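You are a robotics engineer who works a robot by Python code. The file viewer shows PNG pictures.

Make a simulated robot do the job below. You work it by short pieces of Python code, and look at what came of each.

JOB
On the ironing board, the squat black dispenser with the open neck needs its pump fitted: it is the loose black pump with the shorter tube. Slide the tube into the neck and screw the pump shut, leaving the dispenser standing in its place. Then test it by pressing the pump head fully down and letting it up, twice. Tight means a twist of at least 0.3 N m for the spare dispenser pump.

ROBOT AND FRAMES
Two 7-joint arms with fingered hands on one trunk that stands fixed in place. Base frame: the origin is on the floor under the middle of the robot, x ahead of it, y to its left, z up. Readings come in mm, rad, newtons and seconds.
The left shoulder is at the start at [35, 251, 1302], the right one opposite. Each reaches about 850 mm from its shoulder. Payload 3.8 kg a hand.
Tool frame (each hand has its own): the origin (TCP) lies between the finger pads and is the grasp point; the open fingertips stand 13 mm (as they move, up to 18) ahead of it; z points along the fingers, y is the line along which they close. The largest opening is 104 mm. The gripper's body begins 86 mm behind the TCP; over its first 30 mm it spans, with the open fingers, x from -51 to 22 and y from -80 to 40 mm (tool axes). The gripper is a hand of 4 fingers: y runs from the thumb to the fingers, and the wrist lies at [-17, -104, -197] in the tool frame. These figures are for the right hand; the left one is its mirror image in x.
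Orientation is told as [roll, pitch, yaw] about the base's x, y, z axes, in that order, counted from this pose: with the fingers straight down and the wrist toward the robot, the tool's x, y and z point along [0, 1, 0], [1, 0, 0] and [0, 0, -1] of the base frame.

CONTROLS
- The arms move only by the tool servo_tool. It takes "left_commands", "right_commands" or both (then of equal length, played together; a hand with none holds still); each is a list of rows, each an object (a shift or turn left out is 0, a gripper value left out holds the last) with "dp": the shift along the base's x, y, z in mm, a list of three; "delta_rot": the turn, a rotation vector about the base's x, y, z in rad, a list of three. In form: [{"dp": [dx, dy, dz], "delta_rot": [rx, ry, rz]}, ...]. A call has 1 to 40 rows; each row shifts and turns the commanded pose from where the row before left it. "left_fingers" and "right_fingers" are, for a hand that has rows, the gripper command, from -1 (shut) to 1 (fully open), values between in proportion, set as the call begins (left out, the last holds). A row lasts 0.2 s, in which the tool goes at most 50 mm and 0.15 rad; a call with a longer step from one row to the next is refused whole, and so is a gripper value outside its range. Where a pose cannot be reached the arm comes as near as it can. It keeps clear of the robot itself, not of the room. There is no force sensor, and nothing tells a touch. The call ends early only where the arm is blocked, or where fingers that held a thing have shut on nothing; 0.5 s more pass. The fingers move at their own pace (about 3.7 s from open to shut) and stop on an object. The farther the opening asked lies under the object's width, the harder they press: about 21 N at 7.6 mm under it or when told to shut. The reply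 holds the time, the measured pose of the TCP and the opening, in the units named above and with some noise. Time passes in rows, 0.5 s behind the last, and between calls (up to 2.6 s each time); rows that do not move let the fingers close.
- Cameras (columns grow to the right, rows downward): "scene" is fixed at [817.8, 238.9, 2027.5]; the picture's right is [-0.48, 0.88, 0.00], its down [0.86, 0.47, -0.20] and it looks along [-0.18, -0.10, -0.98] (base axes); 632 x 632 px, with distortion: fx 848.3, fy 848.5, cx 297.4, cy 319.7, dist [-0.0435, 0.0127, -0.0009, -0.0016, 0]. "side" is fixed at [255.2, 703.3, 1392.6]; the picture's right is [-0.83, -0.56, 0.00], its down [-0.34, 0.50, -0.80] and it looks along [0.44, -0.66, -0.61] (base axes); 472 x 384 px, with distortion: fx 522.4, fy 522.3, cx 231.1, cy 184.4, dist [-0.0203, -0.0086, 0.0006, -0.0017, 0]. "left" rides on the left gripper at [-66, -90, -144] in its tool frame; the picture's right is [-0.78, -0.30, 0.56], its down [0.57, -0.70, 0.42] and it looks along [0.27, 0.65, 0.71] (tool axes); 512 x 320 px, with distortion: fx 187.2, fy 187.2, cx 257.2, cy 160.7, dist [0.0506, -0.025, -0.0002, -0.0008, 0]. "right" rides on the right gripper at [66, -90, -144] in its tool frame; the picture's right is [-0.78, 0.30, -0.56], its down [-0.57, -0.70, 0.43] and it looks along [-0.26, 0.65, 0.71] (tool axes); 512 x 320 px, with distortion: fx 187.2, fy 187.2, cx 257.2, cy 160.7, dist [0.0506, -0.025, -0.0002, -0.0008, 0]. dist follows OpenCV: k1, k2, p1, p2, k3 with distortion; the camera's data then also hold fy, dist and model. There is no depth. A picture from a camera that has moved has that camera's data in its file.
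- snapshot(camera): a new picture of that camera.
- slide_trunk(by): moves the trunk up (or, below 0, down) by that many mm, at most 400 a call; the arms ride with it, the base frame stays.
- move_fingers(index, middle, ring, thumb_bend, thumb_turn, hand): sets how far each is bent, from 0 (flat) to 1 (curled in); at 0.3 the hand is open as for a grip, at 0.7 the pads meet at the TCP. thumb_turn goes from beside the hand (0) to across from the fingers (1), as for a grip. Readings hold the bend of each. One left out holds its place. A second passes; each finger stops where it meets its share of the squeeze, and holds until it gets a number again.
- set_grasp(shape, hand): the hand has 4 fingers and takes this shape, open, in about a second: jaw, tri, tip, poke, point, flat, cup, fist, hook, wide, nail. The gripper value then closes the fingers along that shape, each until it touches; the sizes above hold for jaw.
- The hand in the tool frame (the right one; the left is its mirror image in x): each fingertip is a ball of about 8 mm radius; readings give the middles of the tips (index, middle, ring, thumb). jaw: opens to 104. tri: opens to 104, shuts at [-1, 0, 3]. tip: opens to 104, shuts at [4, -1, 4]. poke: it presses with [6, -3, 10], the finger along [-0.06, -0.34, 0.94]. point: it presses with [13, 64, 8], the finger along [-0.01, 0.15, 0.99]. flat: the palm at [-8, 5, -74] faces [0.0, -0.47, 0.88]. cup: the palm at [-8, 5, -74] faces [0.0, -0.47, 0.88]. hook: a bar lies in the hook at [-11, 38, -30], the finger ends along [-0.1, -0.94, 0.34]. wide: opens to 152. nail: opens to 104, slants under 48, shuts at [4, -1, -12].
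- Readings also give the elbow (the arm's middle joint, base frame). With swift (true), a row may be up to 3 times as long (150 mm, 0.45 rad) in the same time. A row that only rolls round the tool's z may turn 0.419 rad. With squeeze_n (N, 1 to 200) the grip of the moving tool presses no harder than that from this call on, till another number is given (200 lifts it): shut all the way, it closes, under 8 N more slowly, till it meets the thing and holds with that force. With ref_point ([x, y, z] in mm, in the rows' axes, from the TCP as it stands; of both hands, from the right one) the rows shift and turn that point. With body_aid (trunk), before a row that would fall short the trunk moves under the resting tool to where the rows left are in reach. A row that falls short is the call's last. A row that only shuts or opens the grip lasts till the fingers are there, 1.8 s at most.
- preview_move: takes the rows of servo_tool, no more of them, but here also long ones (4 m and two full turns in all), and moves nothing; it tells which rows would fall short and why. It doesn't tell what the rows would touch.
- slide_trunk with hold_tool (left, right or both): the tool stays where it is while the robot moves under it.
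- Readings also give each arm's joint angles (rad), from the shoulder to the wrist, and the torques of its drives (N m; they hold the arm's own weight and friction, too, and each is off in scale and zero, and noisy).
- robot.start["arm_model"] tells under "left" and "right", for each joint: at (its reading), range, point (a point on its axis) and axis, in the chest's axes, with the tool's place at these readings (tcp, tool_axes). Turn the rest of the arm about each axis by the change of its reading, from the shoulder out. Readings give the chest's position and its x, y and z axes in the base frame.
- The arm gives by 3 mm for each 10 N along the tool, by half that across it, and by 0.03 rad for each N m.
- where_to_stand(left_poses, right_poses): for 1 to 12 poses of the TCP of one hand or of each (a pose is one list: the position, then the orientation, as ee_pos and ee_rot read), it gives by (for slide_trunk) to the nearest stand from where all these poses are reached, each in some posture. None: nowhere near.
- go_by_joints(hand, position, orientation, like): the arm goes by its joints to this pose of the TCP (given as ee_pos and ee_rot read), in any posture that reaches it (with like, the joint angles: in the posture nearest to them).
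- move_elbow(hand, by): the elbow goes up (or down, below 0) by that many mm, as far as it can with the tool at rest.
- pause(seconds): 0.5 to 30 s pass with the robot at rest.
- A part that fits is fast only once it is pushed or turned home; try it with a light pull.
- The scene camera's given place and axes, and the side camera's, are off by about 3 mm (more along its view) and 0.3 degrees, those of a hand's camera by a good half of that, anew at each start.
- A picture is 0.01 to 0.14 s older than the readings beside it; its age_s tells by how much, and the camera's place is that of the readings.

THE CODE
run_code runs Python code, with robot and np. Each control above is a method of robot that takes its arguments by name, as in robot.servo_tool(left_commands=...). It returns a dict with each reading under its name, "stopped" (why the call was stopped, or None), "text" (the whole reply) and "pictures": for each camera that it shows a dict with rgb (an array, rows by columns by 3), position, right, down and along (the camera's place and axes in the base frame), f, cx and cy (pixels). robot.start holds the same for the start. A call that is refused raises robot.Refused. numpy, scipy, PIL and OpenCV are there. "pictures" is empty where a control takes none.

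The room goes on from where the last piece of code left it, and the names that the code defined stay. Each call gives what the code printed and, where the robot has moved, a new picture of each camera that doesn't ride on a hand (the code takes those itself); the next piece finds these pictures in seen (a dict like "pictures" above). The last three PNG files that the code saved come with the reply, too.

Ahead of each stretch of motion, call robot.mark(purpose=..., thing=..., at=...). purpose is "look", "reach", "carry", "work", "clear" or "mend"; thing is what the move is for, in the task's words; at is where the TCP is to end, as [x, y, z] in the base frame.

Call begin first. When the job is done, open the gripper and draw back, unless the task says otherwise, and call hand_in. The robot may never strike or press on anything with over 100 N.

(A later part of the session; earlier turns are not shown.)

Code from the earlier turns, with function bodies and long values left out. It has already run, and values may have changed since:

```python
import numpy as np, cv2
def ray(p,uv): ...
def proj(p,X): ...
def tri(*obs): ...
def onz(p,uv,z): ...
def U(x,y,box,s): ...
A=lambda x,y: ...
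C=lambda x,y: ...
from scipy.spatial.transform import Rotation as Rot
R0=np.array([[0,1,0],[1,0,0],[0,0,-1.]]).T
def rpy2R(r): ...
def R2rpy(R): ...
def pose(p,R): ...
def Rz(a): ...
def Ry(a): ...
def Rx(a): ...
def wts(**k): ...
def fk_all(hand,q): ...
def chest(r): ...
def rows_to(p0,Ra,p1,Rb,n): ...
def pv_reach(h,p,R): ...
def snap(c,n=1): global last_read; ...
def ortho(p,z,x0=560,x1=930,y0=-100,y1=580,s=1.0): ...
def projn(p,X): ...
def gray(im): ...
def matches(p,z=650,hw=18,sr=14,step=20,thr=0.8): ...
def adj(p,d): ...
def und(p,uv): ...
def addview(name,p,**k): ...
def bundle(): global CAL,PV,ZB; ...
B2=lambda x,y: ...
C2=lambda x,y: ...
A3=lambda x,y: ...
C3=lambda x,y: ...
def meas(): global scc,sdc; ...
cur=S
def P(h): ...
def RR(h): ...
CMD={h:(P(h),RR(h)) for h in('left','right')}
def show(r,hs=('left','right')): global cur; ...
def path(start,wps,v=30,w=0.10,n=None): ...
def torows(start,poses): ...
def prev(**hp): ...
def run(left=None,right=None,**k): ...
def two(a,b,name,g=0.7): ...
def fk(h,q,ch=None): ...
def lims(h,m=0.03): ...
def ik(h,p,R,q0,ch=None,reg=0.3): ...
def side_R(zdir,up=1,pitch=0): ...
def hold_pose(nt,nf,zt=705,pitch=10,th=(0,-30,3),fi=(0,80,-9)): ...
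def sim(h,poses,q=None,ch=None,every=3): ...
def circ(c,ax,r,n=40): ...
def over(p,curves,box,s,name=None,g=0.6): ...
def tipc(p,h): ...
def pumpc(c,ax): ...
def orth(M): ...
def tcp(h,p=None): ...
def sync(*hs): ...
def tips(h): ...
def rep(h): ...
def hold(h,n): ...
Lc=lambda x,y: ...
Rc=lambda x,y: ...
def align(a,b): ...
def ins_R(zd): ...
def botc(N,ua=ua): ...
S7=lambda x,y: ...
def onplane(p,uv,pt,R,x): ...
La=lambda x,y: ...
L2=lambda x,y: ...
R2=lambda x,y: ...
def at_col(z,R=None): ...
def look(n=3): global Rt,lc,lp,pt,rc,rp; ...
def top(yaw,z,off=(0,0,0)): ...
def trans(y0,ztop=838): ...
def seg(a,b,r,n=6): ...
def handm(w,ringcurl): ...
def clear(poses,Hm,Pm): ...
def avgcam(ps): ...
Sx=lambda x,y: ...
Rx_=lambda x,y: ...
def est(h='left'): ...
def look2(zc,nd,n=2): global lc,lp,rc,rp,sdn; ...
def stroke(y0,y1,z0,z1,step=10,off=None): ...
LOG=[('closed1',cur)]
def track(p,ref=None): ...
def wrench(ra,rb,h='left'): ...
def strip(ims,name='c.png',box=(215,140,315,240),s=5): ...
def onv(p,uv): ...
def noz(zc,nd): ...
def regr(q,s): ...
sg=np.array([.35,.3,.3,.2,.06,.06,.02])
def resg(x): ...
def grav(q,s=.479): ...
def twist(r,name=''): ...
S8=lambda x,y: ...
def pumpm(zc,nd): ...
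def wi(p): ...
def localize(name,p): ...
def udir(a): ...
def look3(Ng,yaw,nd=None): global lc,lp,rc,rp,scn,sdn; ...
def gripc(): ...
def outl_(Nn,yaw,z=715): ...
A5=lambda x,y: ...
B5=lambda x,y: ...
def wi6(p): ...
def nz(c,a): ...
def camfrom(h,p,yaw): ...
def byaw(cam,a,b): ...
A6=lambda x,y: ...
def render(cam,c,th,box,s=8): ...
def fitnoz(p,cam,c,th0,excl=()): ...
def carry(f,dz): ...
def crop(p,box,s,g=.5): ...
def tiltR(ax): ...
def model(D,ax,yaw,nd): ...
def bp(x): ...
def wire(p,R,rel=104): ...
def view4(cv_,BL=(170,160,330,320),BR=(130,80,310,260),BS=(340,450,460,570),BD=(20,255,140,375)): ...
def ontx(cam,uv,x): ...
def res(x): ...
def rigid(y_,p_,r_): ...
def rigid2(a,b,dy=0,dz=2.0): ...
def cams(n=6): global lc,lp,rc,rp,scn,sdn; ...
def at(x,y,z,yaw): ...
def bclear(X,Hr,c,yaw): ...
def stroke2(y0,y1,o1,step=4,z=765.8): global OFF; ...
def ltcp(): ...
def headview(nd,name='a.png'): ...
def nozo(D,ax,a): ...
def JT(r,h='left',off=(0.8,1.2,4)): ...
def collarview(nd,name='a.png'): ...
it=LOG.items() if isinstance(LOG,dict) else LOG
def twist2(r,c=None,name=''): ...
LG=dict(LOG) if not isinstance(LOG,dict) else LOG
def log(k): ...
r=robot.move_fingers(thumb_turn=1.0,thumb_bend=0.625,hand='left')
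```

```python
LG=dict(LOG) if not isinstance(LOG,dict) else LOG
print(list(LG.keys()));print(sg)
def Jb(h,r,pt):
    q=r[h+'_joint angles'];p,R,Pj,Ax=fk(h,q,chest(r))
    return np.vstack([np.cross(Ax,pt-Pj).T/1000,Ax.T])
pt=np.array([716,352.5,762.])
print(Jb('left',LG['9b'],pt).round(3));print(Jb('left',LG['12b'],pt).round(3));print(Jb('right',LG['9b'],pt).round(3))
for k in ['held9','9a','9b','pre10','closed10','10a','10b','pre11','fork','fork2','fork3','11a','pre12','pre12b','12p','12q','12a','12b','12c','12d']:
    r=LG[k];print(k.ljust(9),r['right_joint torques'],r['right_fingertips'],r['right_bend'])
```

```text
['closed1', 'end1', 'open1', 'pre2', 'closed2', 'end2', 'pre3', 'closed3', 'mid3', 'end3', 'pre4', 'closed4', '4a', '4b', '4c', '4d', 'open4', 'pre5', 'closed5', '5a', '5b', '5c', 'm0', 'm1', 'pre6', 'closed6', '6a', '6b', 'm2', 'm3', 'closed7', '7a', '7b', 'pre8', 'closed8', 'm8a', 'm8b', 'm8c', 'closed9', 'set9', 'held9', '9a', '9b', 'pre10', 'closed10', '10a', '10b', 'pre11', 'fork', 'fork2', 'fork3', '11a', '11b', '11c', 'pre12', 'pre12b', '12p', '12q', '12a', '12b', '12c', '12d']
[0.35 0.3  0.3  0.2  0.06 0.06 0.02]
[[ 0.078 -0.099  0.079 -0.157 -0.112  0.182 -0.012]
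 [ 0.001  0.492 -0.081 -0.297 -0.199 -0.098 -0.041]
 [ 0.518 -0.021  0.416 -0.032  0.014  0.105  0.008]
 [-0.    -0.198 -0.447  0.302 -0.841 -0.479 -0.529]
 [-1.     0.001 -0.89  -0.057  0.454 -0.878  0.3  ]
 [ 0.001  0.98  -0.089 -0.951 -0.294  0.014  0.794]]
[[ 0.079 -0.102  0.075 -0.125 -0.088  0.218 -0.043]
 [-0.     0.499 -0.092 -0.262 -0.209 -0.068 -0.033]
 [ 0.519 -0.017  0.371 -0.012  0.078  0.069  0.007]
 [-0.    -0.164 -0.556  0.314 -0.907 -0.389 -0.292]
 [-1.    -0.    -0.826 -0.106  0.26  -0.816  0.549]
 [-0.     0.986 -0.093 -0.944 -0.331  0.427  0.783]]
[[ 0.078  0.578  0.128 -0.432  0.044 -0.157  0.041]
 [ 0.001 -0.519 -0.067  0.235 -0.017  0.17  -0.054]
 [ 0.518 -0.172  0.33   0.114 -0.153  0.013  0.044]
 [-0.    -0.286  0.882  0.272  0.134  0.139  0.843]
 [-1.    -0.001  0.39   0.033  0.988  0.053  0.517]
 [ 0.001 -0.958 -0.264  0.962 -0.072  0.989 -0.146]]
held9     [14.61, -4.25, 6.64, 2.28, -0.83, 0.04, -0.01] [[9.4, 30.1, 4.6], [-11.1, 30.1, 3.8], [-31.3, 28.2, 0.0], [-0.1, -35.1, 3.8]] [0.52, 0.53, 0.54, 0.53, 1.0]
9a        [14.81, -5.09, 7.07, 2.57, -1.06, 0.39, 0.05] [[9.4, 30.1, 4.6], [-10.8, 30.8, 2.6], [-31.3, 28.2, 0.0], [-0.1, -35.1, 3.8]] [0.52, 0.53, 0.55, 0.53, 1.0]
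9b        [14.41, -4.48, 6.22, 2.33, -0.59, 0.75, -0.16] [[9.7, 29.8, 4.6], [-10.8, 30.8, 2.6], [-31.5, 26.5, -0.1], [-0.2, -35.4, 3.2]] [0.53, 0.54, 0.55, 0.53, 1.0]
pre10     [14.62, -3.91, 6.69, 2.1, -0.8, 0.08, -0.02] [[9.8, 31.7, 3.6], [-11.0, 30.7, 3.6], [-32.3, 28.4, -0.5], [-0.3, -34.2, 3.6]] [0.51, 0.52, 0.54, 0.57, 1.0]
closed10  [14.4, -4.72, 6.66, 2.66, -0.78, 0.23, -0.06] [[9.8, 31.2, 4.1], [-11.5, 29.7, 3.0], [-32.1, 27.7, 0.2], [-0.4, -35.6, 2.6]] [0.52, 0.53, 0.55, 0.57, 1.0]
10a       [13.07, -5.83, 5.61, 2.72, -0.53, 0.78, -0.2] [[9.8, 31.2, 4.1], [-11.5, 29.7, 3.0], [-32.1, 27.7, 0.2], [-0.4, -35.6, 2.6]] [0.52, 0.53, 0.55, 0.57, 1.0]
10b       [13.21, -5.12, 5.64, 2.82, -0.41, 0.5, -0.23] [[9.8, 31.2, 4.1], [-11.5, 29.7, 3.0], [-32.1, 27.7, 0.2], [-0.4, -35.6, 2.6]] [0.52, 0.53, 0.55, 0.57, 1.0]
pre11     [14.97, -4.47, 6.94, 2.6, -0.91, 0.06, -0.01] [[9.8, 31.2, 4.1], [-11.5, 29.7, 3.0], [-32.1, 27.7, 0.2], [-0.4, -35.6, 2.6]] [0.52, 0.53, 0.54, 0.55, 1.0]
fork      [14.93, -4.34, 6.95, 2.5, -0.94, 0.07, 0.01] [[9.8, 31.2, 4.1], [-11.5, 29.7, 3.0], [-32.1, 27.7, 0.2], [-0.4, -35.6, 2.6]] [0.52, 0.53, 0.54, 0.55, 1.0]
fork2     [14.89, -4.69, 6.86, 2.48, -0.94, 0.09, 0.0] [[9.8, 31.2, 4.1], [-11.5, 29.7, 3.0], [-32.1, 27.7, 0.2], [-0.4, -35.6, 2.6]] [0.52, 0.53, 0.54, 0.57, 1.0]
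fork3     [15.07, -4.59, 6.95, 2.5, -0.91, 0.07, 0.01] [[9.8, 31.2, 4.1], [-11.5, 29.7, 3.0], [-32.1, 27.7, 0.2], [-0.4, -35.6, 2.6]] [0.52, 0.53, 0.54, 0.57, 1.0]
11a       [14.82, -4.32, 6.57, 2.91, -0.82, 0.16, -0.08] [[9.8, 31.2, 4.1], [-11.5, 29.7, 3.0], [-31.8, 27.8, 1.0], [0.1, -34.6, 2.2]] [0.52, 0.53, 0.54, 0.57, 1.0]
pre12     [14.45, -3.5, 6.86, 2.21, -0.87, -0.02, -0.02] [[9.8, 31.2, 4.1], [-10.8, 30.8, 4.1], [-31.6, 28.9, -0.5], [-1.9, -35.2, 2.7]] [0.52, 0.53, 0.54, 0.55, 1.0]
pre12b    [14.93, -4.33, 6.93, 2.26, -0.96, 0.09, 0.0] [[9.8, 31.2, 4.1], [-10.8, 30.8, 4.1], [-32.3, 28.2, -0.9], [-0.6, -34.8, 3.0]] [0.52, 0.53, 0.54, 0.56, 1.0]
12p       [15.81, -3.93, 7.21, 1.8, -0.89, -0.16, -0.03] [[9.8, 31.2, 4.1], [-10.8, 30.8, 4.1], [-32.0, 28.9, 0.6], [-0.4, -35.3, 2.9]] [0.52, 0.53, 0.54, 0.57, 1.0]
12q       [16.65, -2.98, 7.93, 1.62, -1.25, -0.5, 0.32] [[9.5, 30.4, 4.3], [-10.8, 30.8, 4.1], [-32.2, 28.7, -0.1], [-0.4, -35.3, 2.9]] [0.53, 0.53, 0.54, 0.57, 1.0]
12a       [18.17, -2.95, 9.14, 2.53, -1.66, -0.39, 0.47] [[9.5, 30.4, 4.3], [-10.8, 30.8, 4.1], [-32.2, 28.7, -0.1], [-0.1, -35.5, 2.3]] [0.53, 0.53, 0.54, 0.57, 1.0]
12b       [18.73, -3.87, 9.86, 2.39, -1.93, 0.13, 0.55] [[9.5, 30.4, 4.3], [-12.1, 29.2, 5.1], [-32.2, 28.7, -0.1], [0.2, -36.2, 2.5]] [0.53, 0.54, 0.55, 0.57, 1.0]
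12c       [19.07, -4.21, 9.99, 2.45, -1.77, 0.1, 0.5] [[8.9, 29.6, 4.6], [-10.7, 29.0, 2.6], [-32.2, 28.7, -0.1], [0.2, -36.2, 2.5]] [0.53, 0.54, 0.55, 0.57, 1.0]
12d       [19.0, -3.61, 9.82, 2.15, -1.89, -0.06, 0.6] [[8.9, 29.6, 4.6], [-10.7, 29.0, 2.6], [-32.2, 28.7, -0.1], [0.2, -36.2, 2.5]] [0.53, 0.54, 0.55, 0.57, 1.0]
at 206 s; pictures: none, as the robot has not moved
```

```python
robot.mark(purpose='reach',thing='pump collar',at=[716,351,783])
N=np.array([716.2,353.0,760.5])
ps=path(CMD['left'],[top(-64,783,(2.2,-6,0))],n=5)
print(prev(left=ps)[:60]);run(left=ps);log('13u');twist(cur)
def blend(y0,y1,z0,z1,o0,o1,n,N0=None,N1=None):
    sp=np.minimum(1,np.minimum(np.arange(n)+1,n-np.arange(n))/3.);u=np.cumsum(sp)/sp.sum()
    N0=N[:2] if N0 is None else np.array(N0,float);N1=N0 if N1 is None else np.array(N1,float)
    out=[]
    for f in u:
        R=Rz(y0+(y1-y0)*f)@R0;o=np.array(o0,float)*(1-f)+np.array(o1,float)*f
        out.append((np.r_[N0*(1-f)+N1*f,z0+(z1-z0)*f]-R@o,R))
    return out
ps=hold('left',1)+blend(-64,22,783,783,(2.2,-6,0),(1.8,1,0),9)
t=prev(left=ps);print(t[:200])
if t.startswith('every') and cur['stopped'] is None:
    run(left=ps,left_fingers=-0.54);log('pre13');twist(cur)
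collarview(95)
```

```text
every row is in reach
left fingertips at the last pose, as n
t 207.3 stopped None
left [717.3, 347.7, 784.5] [  0.2   0.1 -64.1] w 19.9 q [2.246, 0.946, -1.372, 1.222, 2.014, -1.466, -0.777] elbow [405.2, 494.6, 885.1] 
   bend [0.68, 0.71, 1.0, 0.6, 1.0] tips [[-8.1, 8.9, 3.8], [10.8, 6.5, 3.4], [30.5, -3.4, -64.5], [1.6, -22.7, 2.2]] tq [13.09, -1.58, 9.04, 0.55, 0.87, -0.01, 0.06]
chest [184.4, 1.9, 848.5] [0.4812, 0.0018, 0.8766] [0.0, 756.0]
  * left joints allow a turn about the tool's z of [0.698, -3.316]
left err [0.4 1.1 1.5] [ 0.15 -0.18 -0.06]
 d [-0.18  0.33 -0.19  0.58  0.14 -0.46  0.  ] F tool [-1.8 -0.9  0.2] T [0.014 0.009 0.056] sd Tz 0.033
every row is in reach
left fingertips at the last pose, as now bent (base frame): [[727.0, 347.0, 780.0], [717.0, 363.0, 781.0], [701.0, 377.0, 848.0], [693.0, 344.0, 781.0]]
t 210.6 stopped None
left [716.8, 350.0, 785.7] [ 0.2  0.1 22. ] w 22.7 q [2.435, 1.0, -1.616, 1.754, 1.229, -1.515, 1.108] elbow [380.8, 505.4, 913.0] 
   bend [0.6, 0.61, 0.95, 0.61, 1.0] tips [[-9.5, 20.3, 3.9], [10.9, 19.3, 3.5], [29.7, -7.3, -54.7], [-0.4, -21.3, 3.3]] tq [12.38, -3.26, 10.27, -0.9, -0.7, 0.36, 0.0]
chest [183.5, 1.2, 849.3] [0.4777, 0.0017, 0.8785] [0.0, 756.0]
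  * left joints allow a turn about the tool's z of [2.269, -1.92]
left err [ 0.9 -1.   2.7] [0.19 0.14 0.  ]
 d [ 0.37 -0.08  0.49  0.21  0.14 -0.   -0.06] F tool [ 0.1 -1.1 -1. ] T [ 0.012 -0.005  0.067] sd Tz 0.033
left 125 [ 1.1  0.  -0.2 -0.8  0.2  0.7] tcp [716.  349.8 782.7]
right 84 [-1.2  0.8  1.1  0.7  3.2  1. ] tcp [710.5 340.7 705.5]
at 211 s; pictures: scene, side, a.png
```

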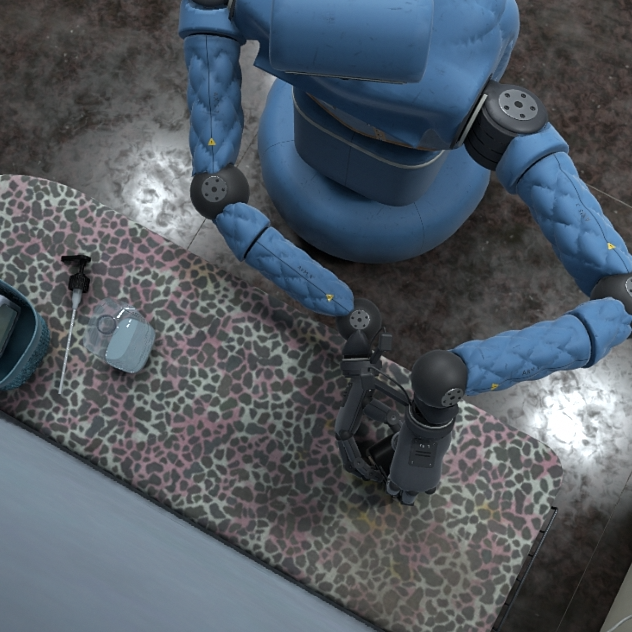

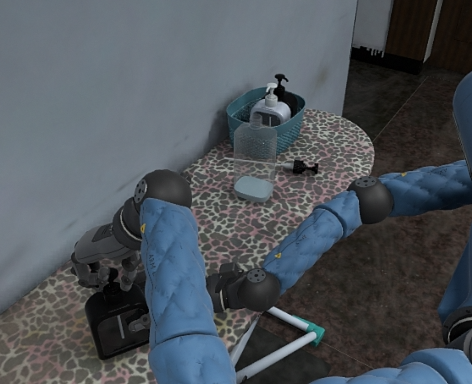

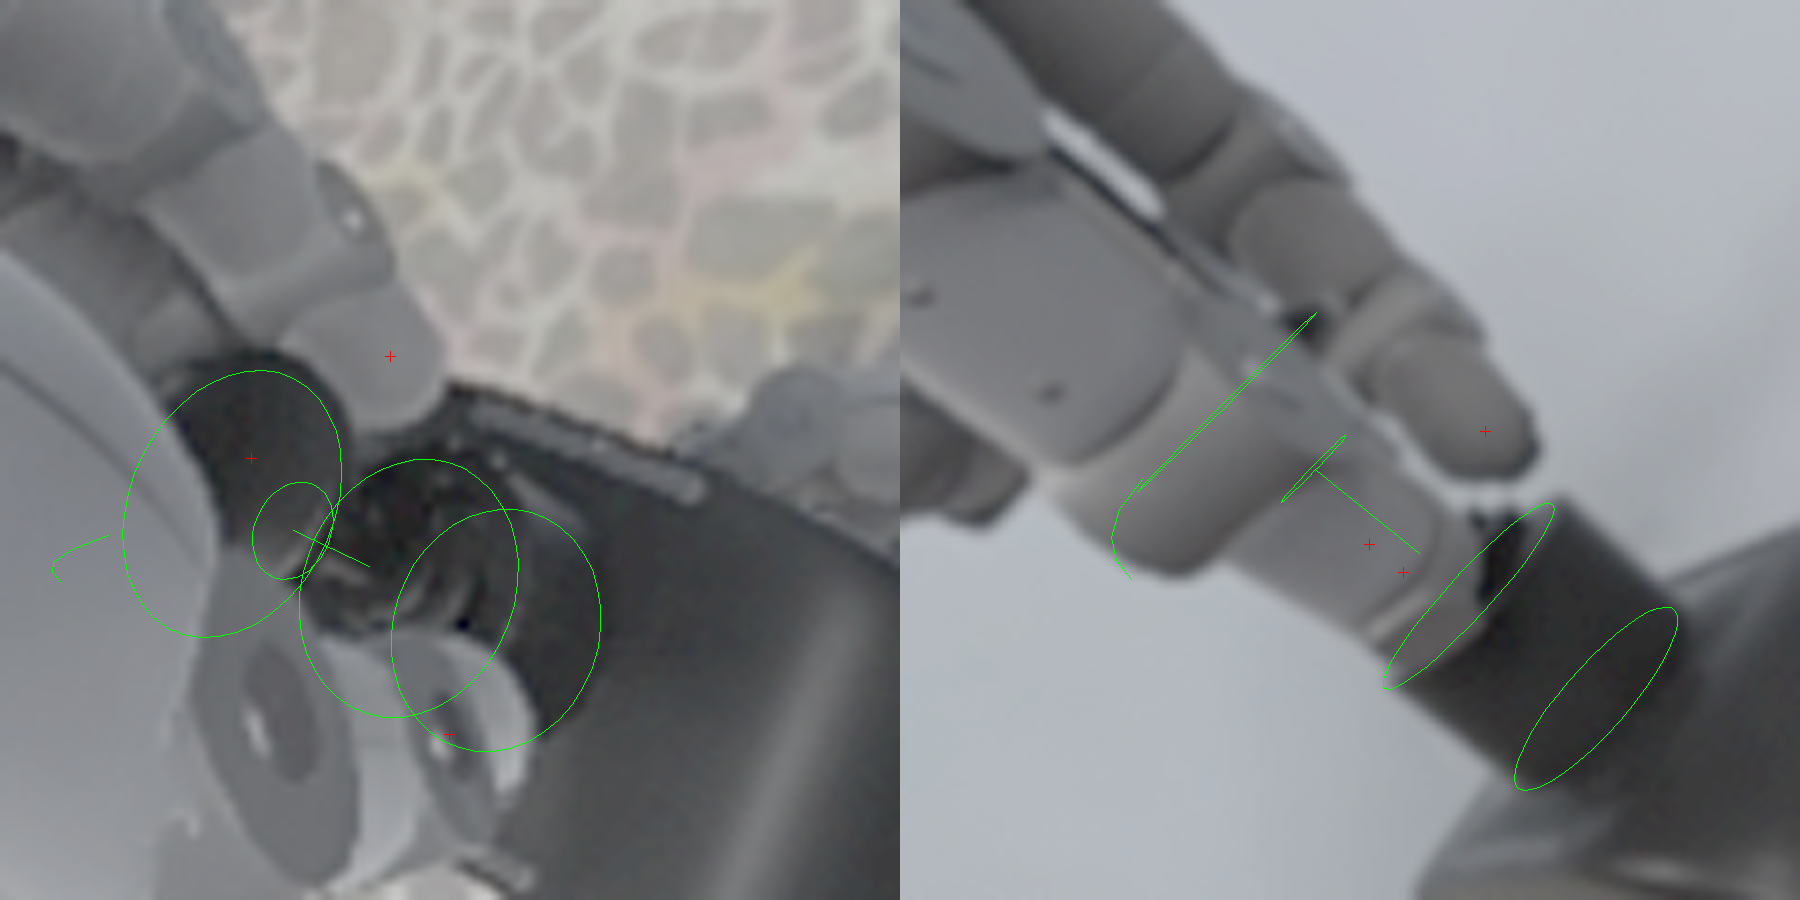

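```python
LG=dict(LOG) if not isinstance(LOG,dict) else LOG
from scipy.optimize import least_squares
C12=(np.array([712.758,350.303,753.5]),Rz(-64)@R0)
obs=[('12b',np.array([717.6,348.2,778.7])),('12c',np.array([716.4,348.7,778.6])),('12d',np.array([716.1,344.9,777.4]))]
def Jt(r):
    q=r['left_joint angles'];p,R,Pj,Ax=fk('left',q,chest(r));return np.vstack([np.cross(Ax,p-Pj).T/1000,Ax.T])
def res(lc_):
    c=np.exp(lc_);o=[]
    for k,p in obs:
        r=LG[k];d=np.array(r['left_joint torques'])-grav(r['left_joint angles']);dx=-Jt(r)@(c*d)
        Rm=Rot.from_euler('xyz',r['left_ee_rot']).as_matrix()@R0
        o+=list((dx[:3]*1000-(p-C12[0]))/.7)+list((dx[3:]-Rot.from_matrix(Rm@C12[1].T).as_rotvec())/.004)
    return np.r_[o,(lc_-np.log([.001,.001,.0015,.0015,.004,.004,.008]))/.6]
s_=least_squares(res,np.log(np.full(7,.002)));cj=np.exp(s_.x);print(cj.round(4),s_.fun.round(1))
for k in ['pre13','12p','12a','12b']:
    J=Jt(LG[k]);Cm=J@np.diag(cj)@J.T
    print(k,np.degrees(LG[k]['left_ee_rot'][2]).round(),(Cm[:3,:3]*1000).round(3).tolist(),'deg/60N',np.degrees(Cm[3:,2]*60).round(2))
print(LG['12p']['left_joint angles'])
```

```text
[0.002  0.0012 0.0005 0.0016 0.0035 0.0014 0.0565] [-2.3  0.5 -0.3 -1.1 -3.6  0.6 -0.8  0.2 -1.3 -1.3 -3.7  0.9 -1.2 -0.1 -0.7 -0.4 -0.7  0.9  1.1  0.3 -1.9  0.1 -0.2 -1.7  3.3]
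pre13 22.0 [[0.179, 0.012, 0.15], [0.012, 0.54, 0.004], [0.15, 0.004, 0.643]] deg/60N [-0.86 -5.42  1.68]
12p -20.0 [[0.143, 0.068, 0.111], [0.068, 0.637, -0.045], [0.111, -0.045, 0.64]] deg/60N [-1.7  -4.21  1.58]
12a -43.0 [[0.152, 0.088, 0.082], [0.088, 0.628, -0.076], [0.082, -0.076, 0.643]] deg/60N [-1.98 -3.49  1.47]
12b -63.0 [[0.166, 0.076, 0.054], [0.076, 0.585, -0.095], [0.054, -0.095, 0.638]] deg/60N [-1.98 -2.99  1.28]
[2.337, 1.103, -1.503, 1.63, 1.581, -1.225, 0.208]
at 211 s; pictures: none, as the robot has not moved
```

```python
robot.mark(purpose='work',thing='pump collar (screw the pump shut)',at=[715,351,779])
OFF=np.array([1.8,1.0,0]);N0=N[:2].copy()
ps=blend(22,22,783,780.5,OFF,OFF,4)+blend(22,22,780.5,759,OFF,OFF,6,N0,N0+[-3.8,0.9])
print(prev(left=ps)[:40]);run(left=ps,left_fingers=-0.827);log('13p');twist(cur);twist2(cur);collarview(95)
```

```text
every row is in reach
left fingertips at
t 213.5 stopped None
left [714.8, 350.7, 780.2] [-0.5 -1.  21.9] w 13.2 q [2.412, 1.019, -1.607, 1.777, 1.204, -1.494, 1.121] elbow [376.9, 509.6, 908.5] 
   bend [0.7, 0.67, 1.0, 0.65, 1.0] tips [[-8.7, 10.5, 2.8], [10.9, 12.3, 3.1], [30.4, -3.5, -64.4], [0.2, -11.5, 1.1]] tq [-2.68, -4.28, -6.3, 0.8, 3.35, -0.46, -0.02]
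chest [180.6, 1.0, 849.7] [0.4744, 0.0009, 0.8803] [0.0, 756.0]
  * left joints allow a turn about the tool's z of [2.269, -1.92]
left err [ 2.7 -1.2 21.2] [-0.04 -1.13 -0.06]
 d [-14.58  -1.22 -16.14   1.85   4.21  -0.83  -0.08] F tool [-5.9 -0.3 35.4] T [ 0.232 -0.052 -0.03 ] sd Tz 0.033
 c [2. 2.] r 13.6 d [-14.58  -1.22 -16.14   1.85   4.21  -0.83  -0.08] F [-5.2 -0.  35.3] T [ 0.294 -0.14   0.063]
left 128 [ 0.2 -0.6 -0.3 -0.7 -0.2 -0.2] tcp [713.8 351.2 778.9]
right 74 [-0.4  0.7 -0.  -1.7  1.8 -0.2] tcp [709.  340.6 705.2]
at 213 s; pictures: scene, side, a.png
```

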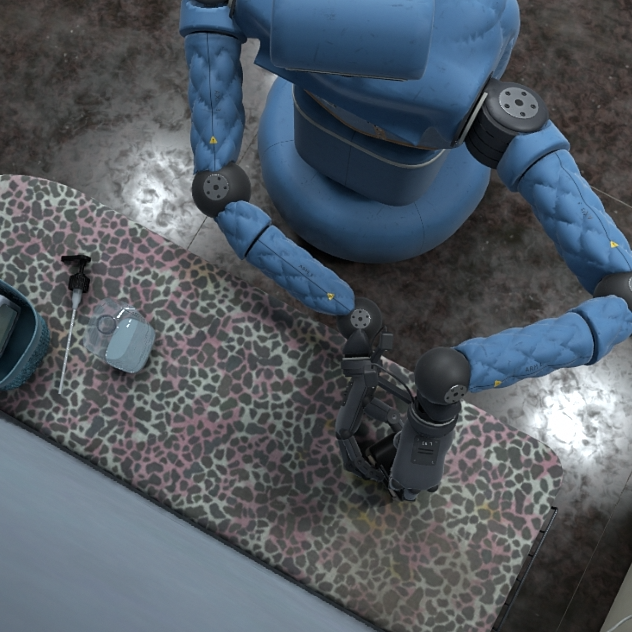

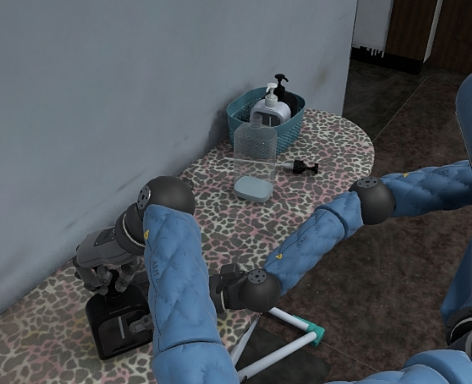

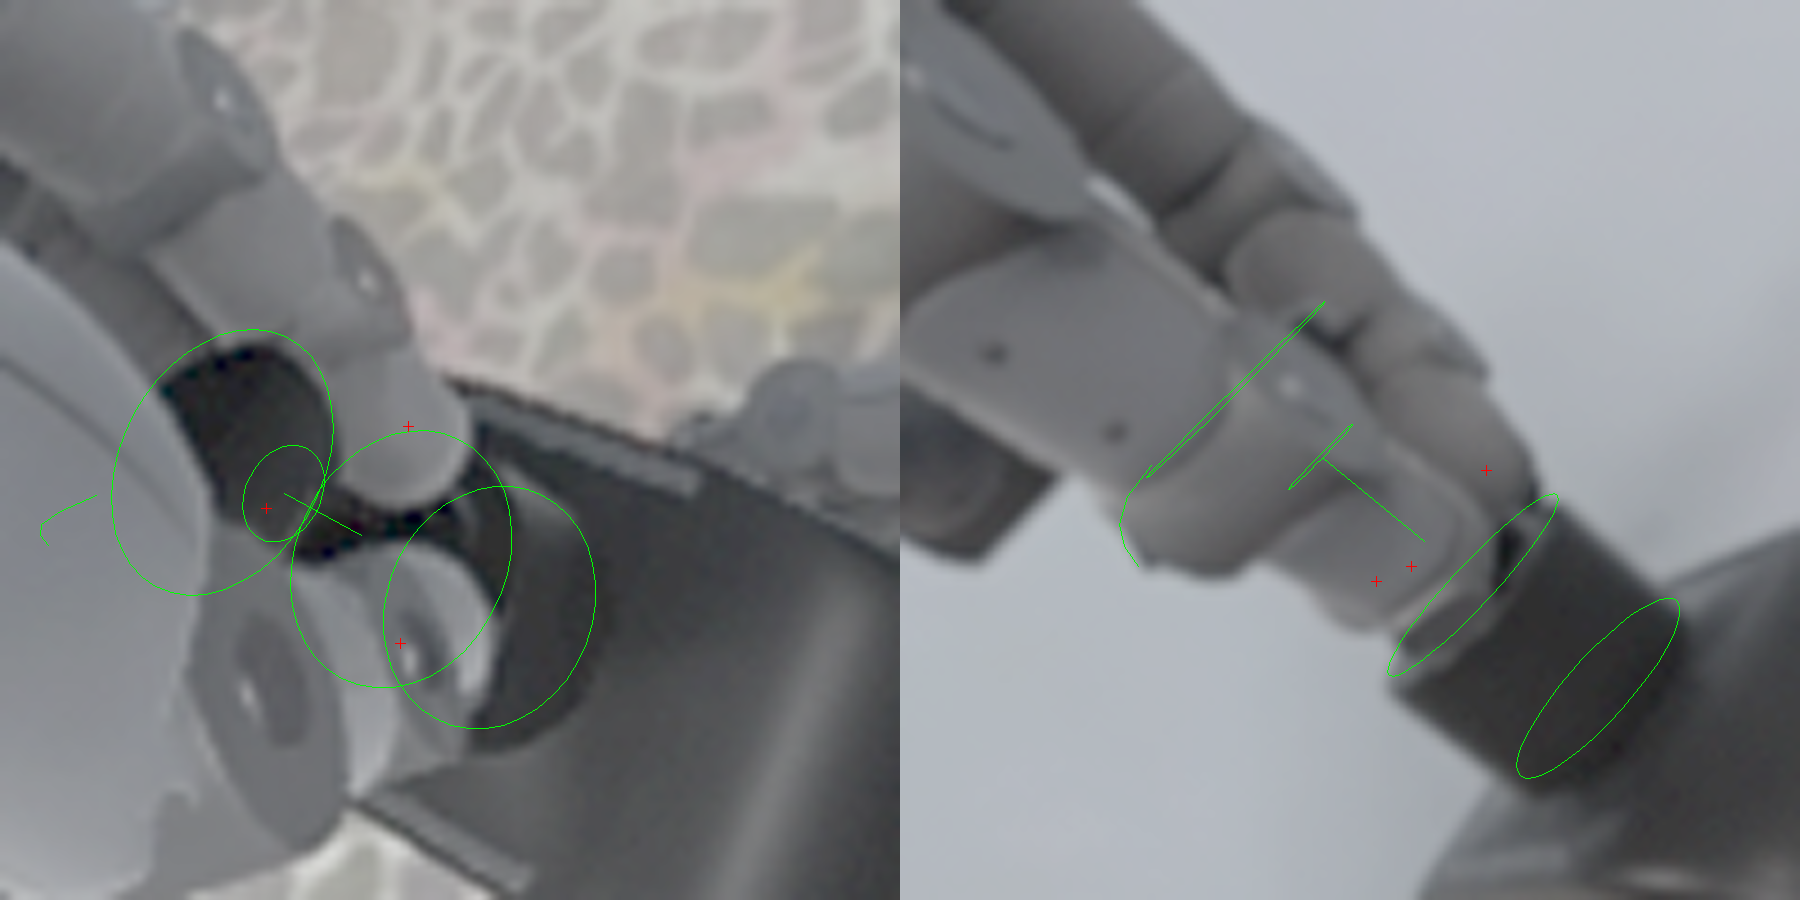

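```python
Na=N0+[-3.8,0.9];Nb=N0+[-6.2,2.0];Nc=N0+[-6.2,2.4]
ps=blend(22,18,759,745.5,OFF,OFF,4,Na,Nb)+blend(18,-2,745.5,745.5,OFF,OFF,5,Nb,Nc)
print(prev(left=ps)[:40]);run(left=ps);log('13a');twist(cur);twist2(cur);print(cur['right_joint torques'],cur['right_fingertips']);collarview(95)
```

```text
every row is in reach
left fingertips at
t 214.9 stopped stopped in row 5 (left hand): the arm was blocked; the commanded pose is now the measured one
left [714.8, 351.7, 781.9] [-1.5 -1.9 18.8] w 11.9 q [2.398, 1.052, -1.578, 1.798, 1.208, -1.457, 1.072] elbow [369.7, 514.2, 900.6] 
   bend [0.7, 0.66, 1.0, 0.65, 1.0] tips [[-8.7, 10.5, 2.8], [10.8, 12.4, 3.9], [30.4, -3.5, -64.4], [-0.5, -9.7, 0.5]] tq [9.04, -2.55, 7.32, -0.2, -0.21, -0.06, -0.02]
chest [183.6, 1.4, 849.2] [0.4778, 0.0013, 0.8785] [-1.0, 755.0]
  * left joints allow a turn about the tool's z of [2.269, -2.094]
  * stopped in row 5 (left hand) the arm was blocked; the commanded pose is now the measured one
left err [ 5.9 -1.9 36.4] [-1.2  -2.16 20.76]
 d [-2.59  0.5  -2.56  0.81  0.62 -0.49 -0.08] F tool [ 0.3 -1.4  5.4] T [-0.043 -0.002 -0.001] sd Tz 0.033
 c [1.9 3. ] r 12.9 d [-2.59  0.5  -2.56  0.81  0.62 -0.49 -0.08] F [ 0.4 -1.4  5.4] T [-0.065 -0.006  0.005]
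[13.83, -3.11, 6.56, 2.17, -0.66, -0.19, 0.18] [[10.2, 31.4, 3.9], [-11.0, 30.3, 2.7], [-31.6, 28.3, -0.7], [1.1, -35.3, 2.2]]
left 127 [ 2.2  0.5 -0.3 -2.9 -0.1 -0. ] tcp [714.9 352.  780.1]
right 82 [-0.4  0.   0.5 -3.2  0.8 -0.7] tcp [710.4 341.  704.6]
at 215 s; pictures: scene, side, a.png
```

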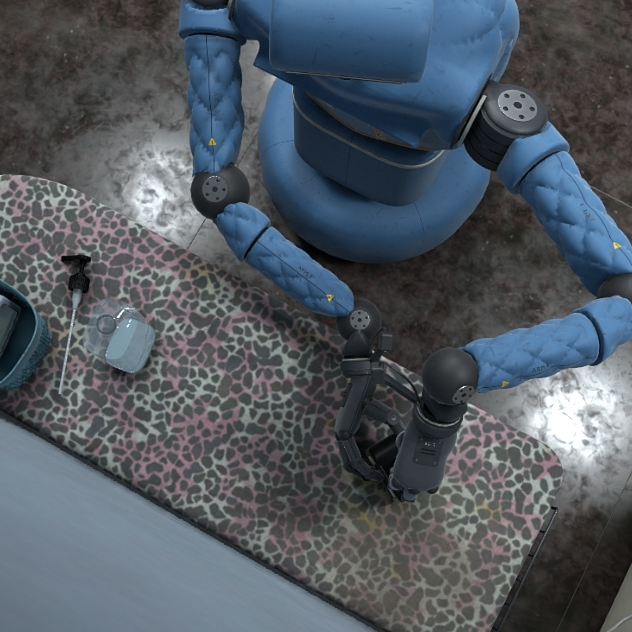

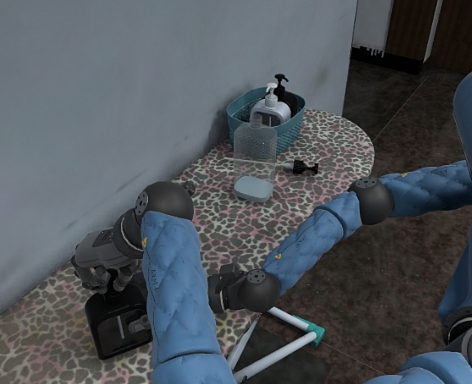

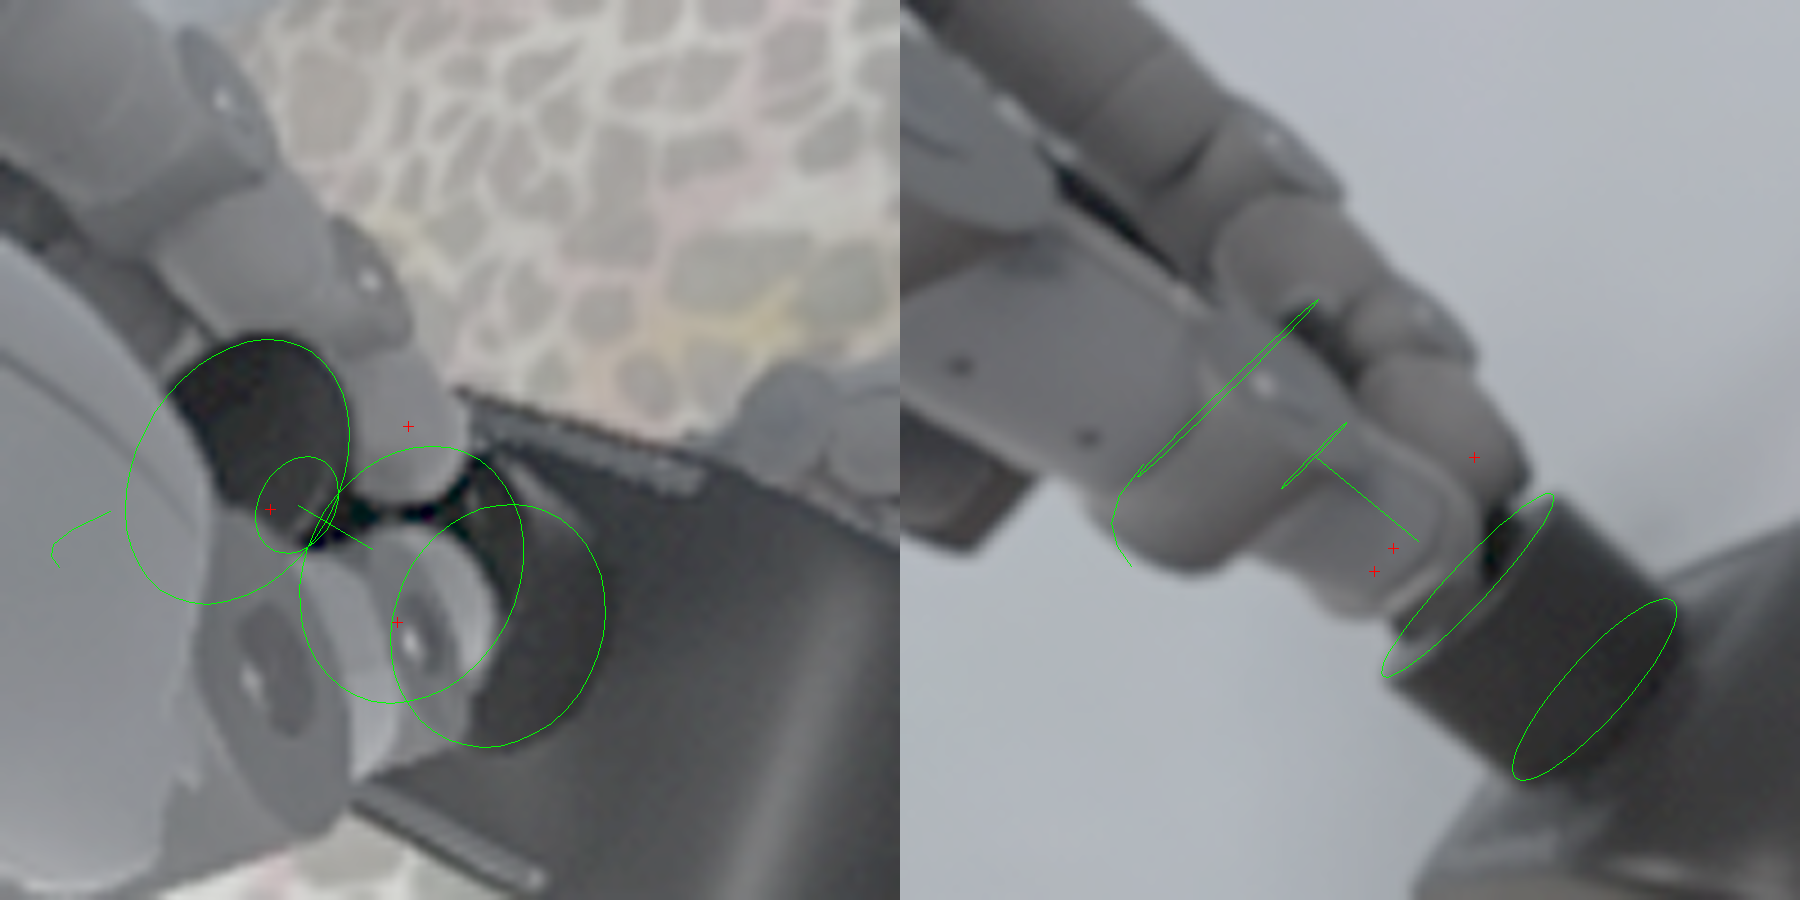

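```python
def avgpose(h='left',n=10):
    rs=[robot.snapshot(camera=h) for _ in range(n)]
    p=np.mean([r[h+'_ee_pos'] for r in rs],0) if h+'_ee_pos' in rs[0] else None
    e=np.mean([r[h+'_ee_rot'] for r in rs],0) if p is not None else None
    T=[tcp(h,r['pictures'][h]) for r in rs]
    pc=np.mean([t[0] for t in T],0);Rc=Rot.from_matrix([t[1] for t in T]).mean().as_matrix()
    print('read',None if p is None else (p.round(1),np.degrees(e).round(2)),'cam',pc.round(1),Rot.from_matrix(Rc@R0.T).as_euler('xyz',degrees=True).round(2))
    return pc,Rc
pc,Rc=avgpose()
Rm=Rot.from_euler('xyz',[-1.6,-1.8,18.8],degrees=True).as_matrix()@R0
CMD['left']=(np.array([714.3,352.0,778.2]),Rm)
ps=path(CMD['left'],[top(20,783,OFF)],n=4)
print(prev(left=ps)[:40]);run(left=ps,left_fingers=-0.71);log('13v');twist(cur);twist2(cur);pc,Rc=avgpose();print(CMD['left'][0]);collarview(95)
```

```text
read None cam [716.  353.7 781.5] [-1.51 -2.11 18.67]
every row is in reach
left fingertips at
t 216.2 stopped None
left [715.4, 350.7, 783.6] [ 0.1 -0.2 20. ] w 12.7 q [2.407, 1.014, -1.581, 1.759, 1.223, -1.504, 1.068] elbow [378.4, 511.0, 909.4] 
   bend [0.68, 0.65, 1.0, 0.65, 1.0] tips [[-8.2, 12.0, 3.1], [11.5, 13.9, 4.1], [30.4, -3.5, -64.4], [-0.6, -12.1, 1.1]] tq [12.1, -2.99, 10.5, -0.59, -0.82, 0.36, 0.09]
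chest [183.0, 1.6, 849.3] [0.4774, 0.0016, 0.8787] [-1.0, 755.0]
  * left joints allow a turn about the tool's z of [2.269, -1.92]
left err [-0.5 -0.3  0.6] [ 0.11 -0.14 -0.  ]
 d [ 0.15  0.03  0.69  0.43  0.01 -0.03  0.03] F tool [-0.  -1.  -1.1] T [-0.048  0.005 -0.045] sd Tz 0.033
 c [2.7 2.2] r 14.7 d [ 0.15  0.03  0.69  0.43  0.01 -0.03  0.03] F [-0.1 -1.1 -1. ] T [-0.067  0.015 -0.051]
read None cam [716.5 351.7 783.1] [ 0.07 -0.24 19.92]
[715.87594364 350.96653314 783.        ]
left 130 [ 0.8  0.8 -0.3 -1.2 -0.8  0.7] tcp [715.4 351.3 782.6]
right 70 [-0.3  0.3  0.7 -2.3  2.3  0.8] tcp [710.4 340.7 704.8]
at 216 s; pictures: scene, side, a.png
```

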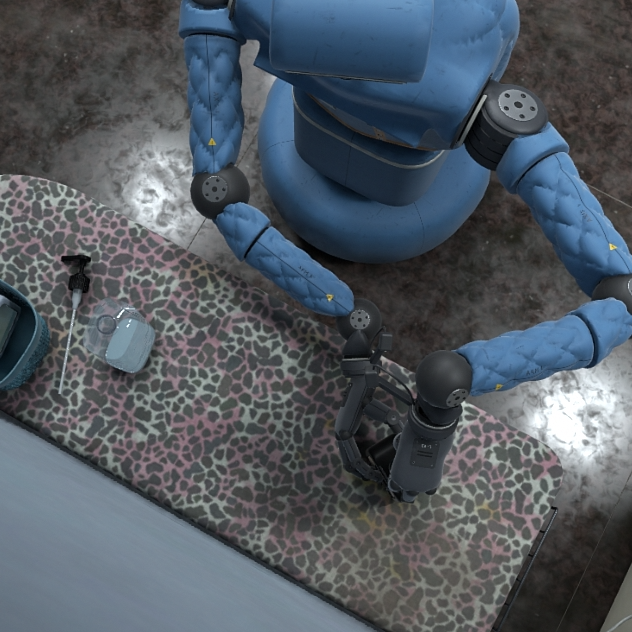

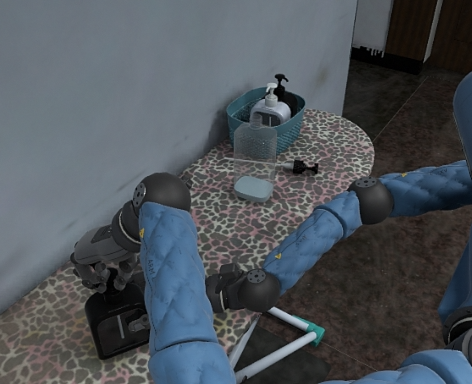

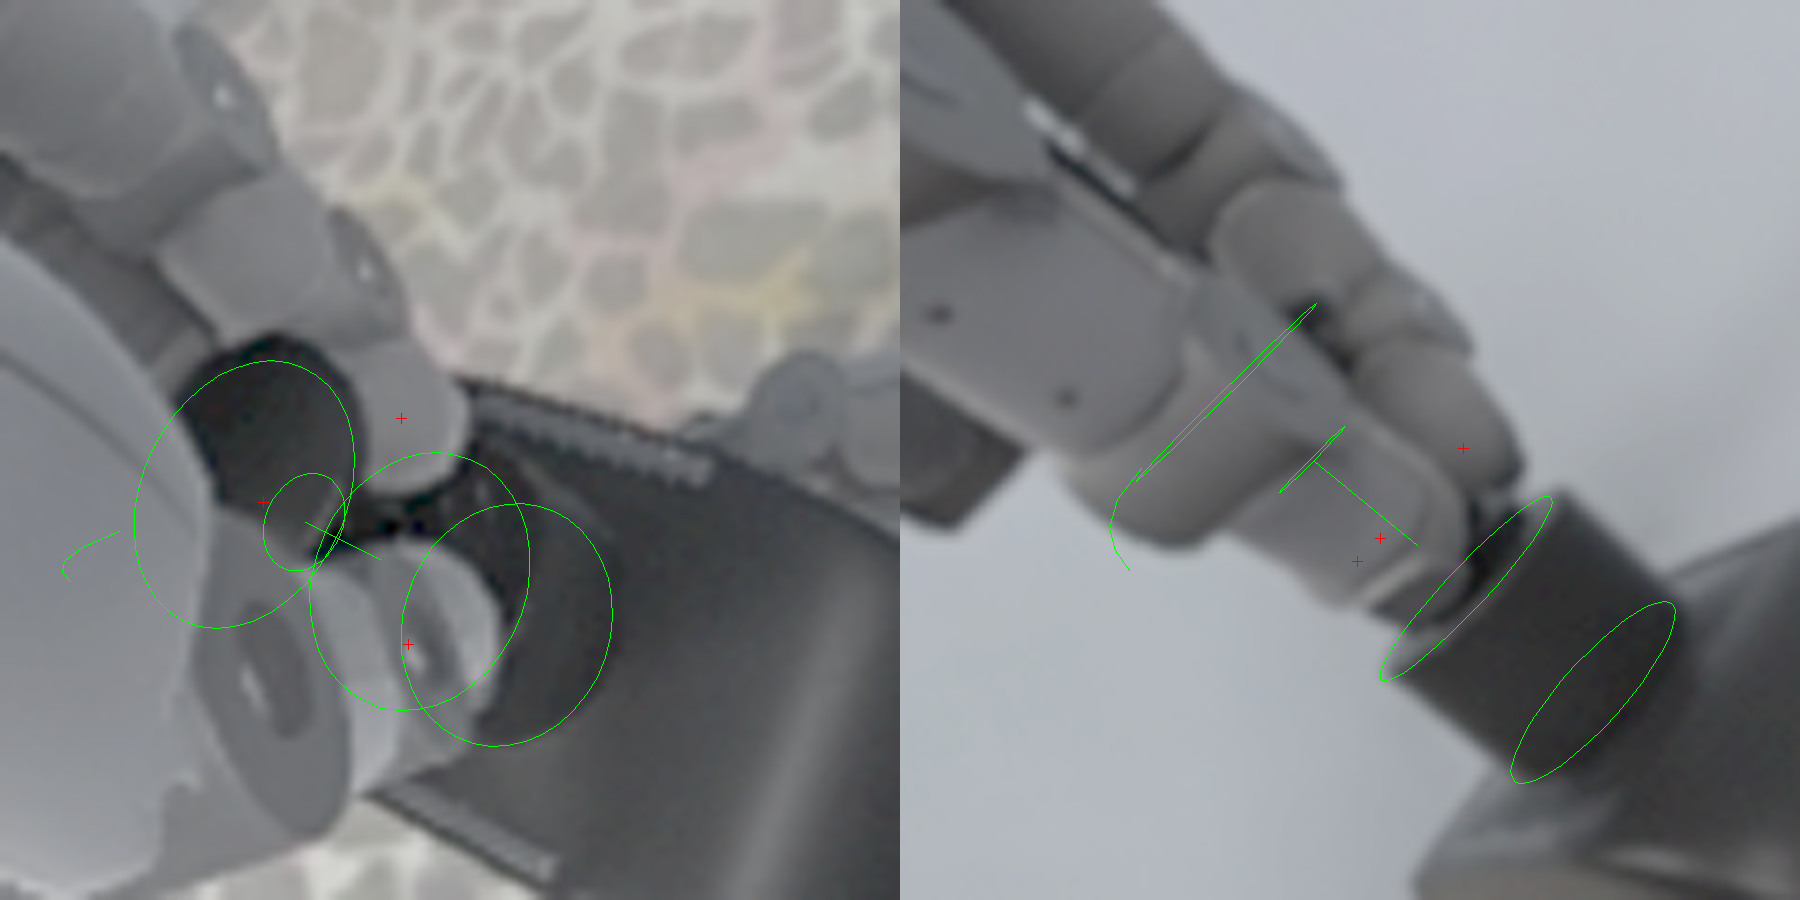

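```python
robot.mark(purpose='work',thing='pump collar (screw the pump shut)',at=[715,351,778])
Nb=N0+[-4.4,1.2];Nc=N0+[-4.4,1.6]
ps=blend(20,20,783,781,OFF,OFF,2)+blend(20,20,781,754,OFF,OFF,6,N0,Nb)+blend(20,-4,754,754,OFF,OFF,5,Nb,Nc)
print(prev(left=ps)[:40]);run(left=ps,left_fingers=-0.63);log('13b');twist(cur);twist2(cur);print(cur['right_joint torques'],cur['right_fingertips']);collarview(95)
```

```text
every row is in reach
left fingertips at
t 219.3 stopped None
left [712.7, 354.7, 777.0] [ 0.7 -2.1 -3.4] w 20.0 q [2.368, 1.117, -1.562, 1.749, 1.365, -1.26, 0.606] elbow [354.3, 526.7, 892.2] 
   bend [0.62, 0.69, 0.96, 0.62, 1.0] tips [[-8.6, 18.6, 4.2], [10.9, 11.8, 0.8], [30.1, -7.0, -54.4], [0.1, -16.6, 2.6]] tq [-5.96, -5.56, -9.39, 2.51, 4.04, -1.39, 0.09]
chest [179.9, 1.9, 851.1] [0.4737, 0.0008, 0.8807] [-1.0, 755.0]
  * left joints allow a turn about the tool's z of [1.92, -2.443]
left err [ 2.   1.8 23. ] [ 0.55 -2.16  0.63]
 d [-17.3   -2.51 -19.52   3.38   4.52  -2.02   0.03] F tool [-11.5   0.4  40.3] T [ 0.124 -0.165  0.119] sd Tz 0.034
 c [-3.8  1.1] r 18.1 d [-17.3   -2.51 -19.52   3.38   4.52  -2.02   0.03] F [-10.5   0.5  40.2] T [ 0.178 -0.538  0.273]
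[13.42, -3.42, 6.19, 1.73, -0.49, -0.13, 0.04] [[10.2, 31.4, 3.9], [-11.0, 30.3, 2.7], [-32.4, 29.4, -0.2], [-1.0, -35.5, 2.6]]
left 149 [ 0.6  0.  -0.9 -0.8  0.4  0.8] tcp [712.9 355.2 776.4]
right 86 [-0.6  0.5  1.1 -1.1  0.9  1.8] tcp [709.3 340.3 704.7]
at 219 s; pictures: scene, side, a.png
```

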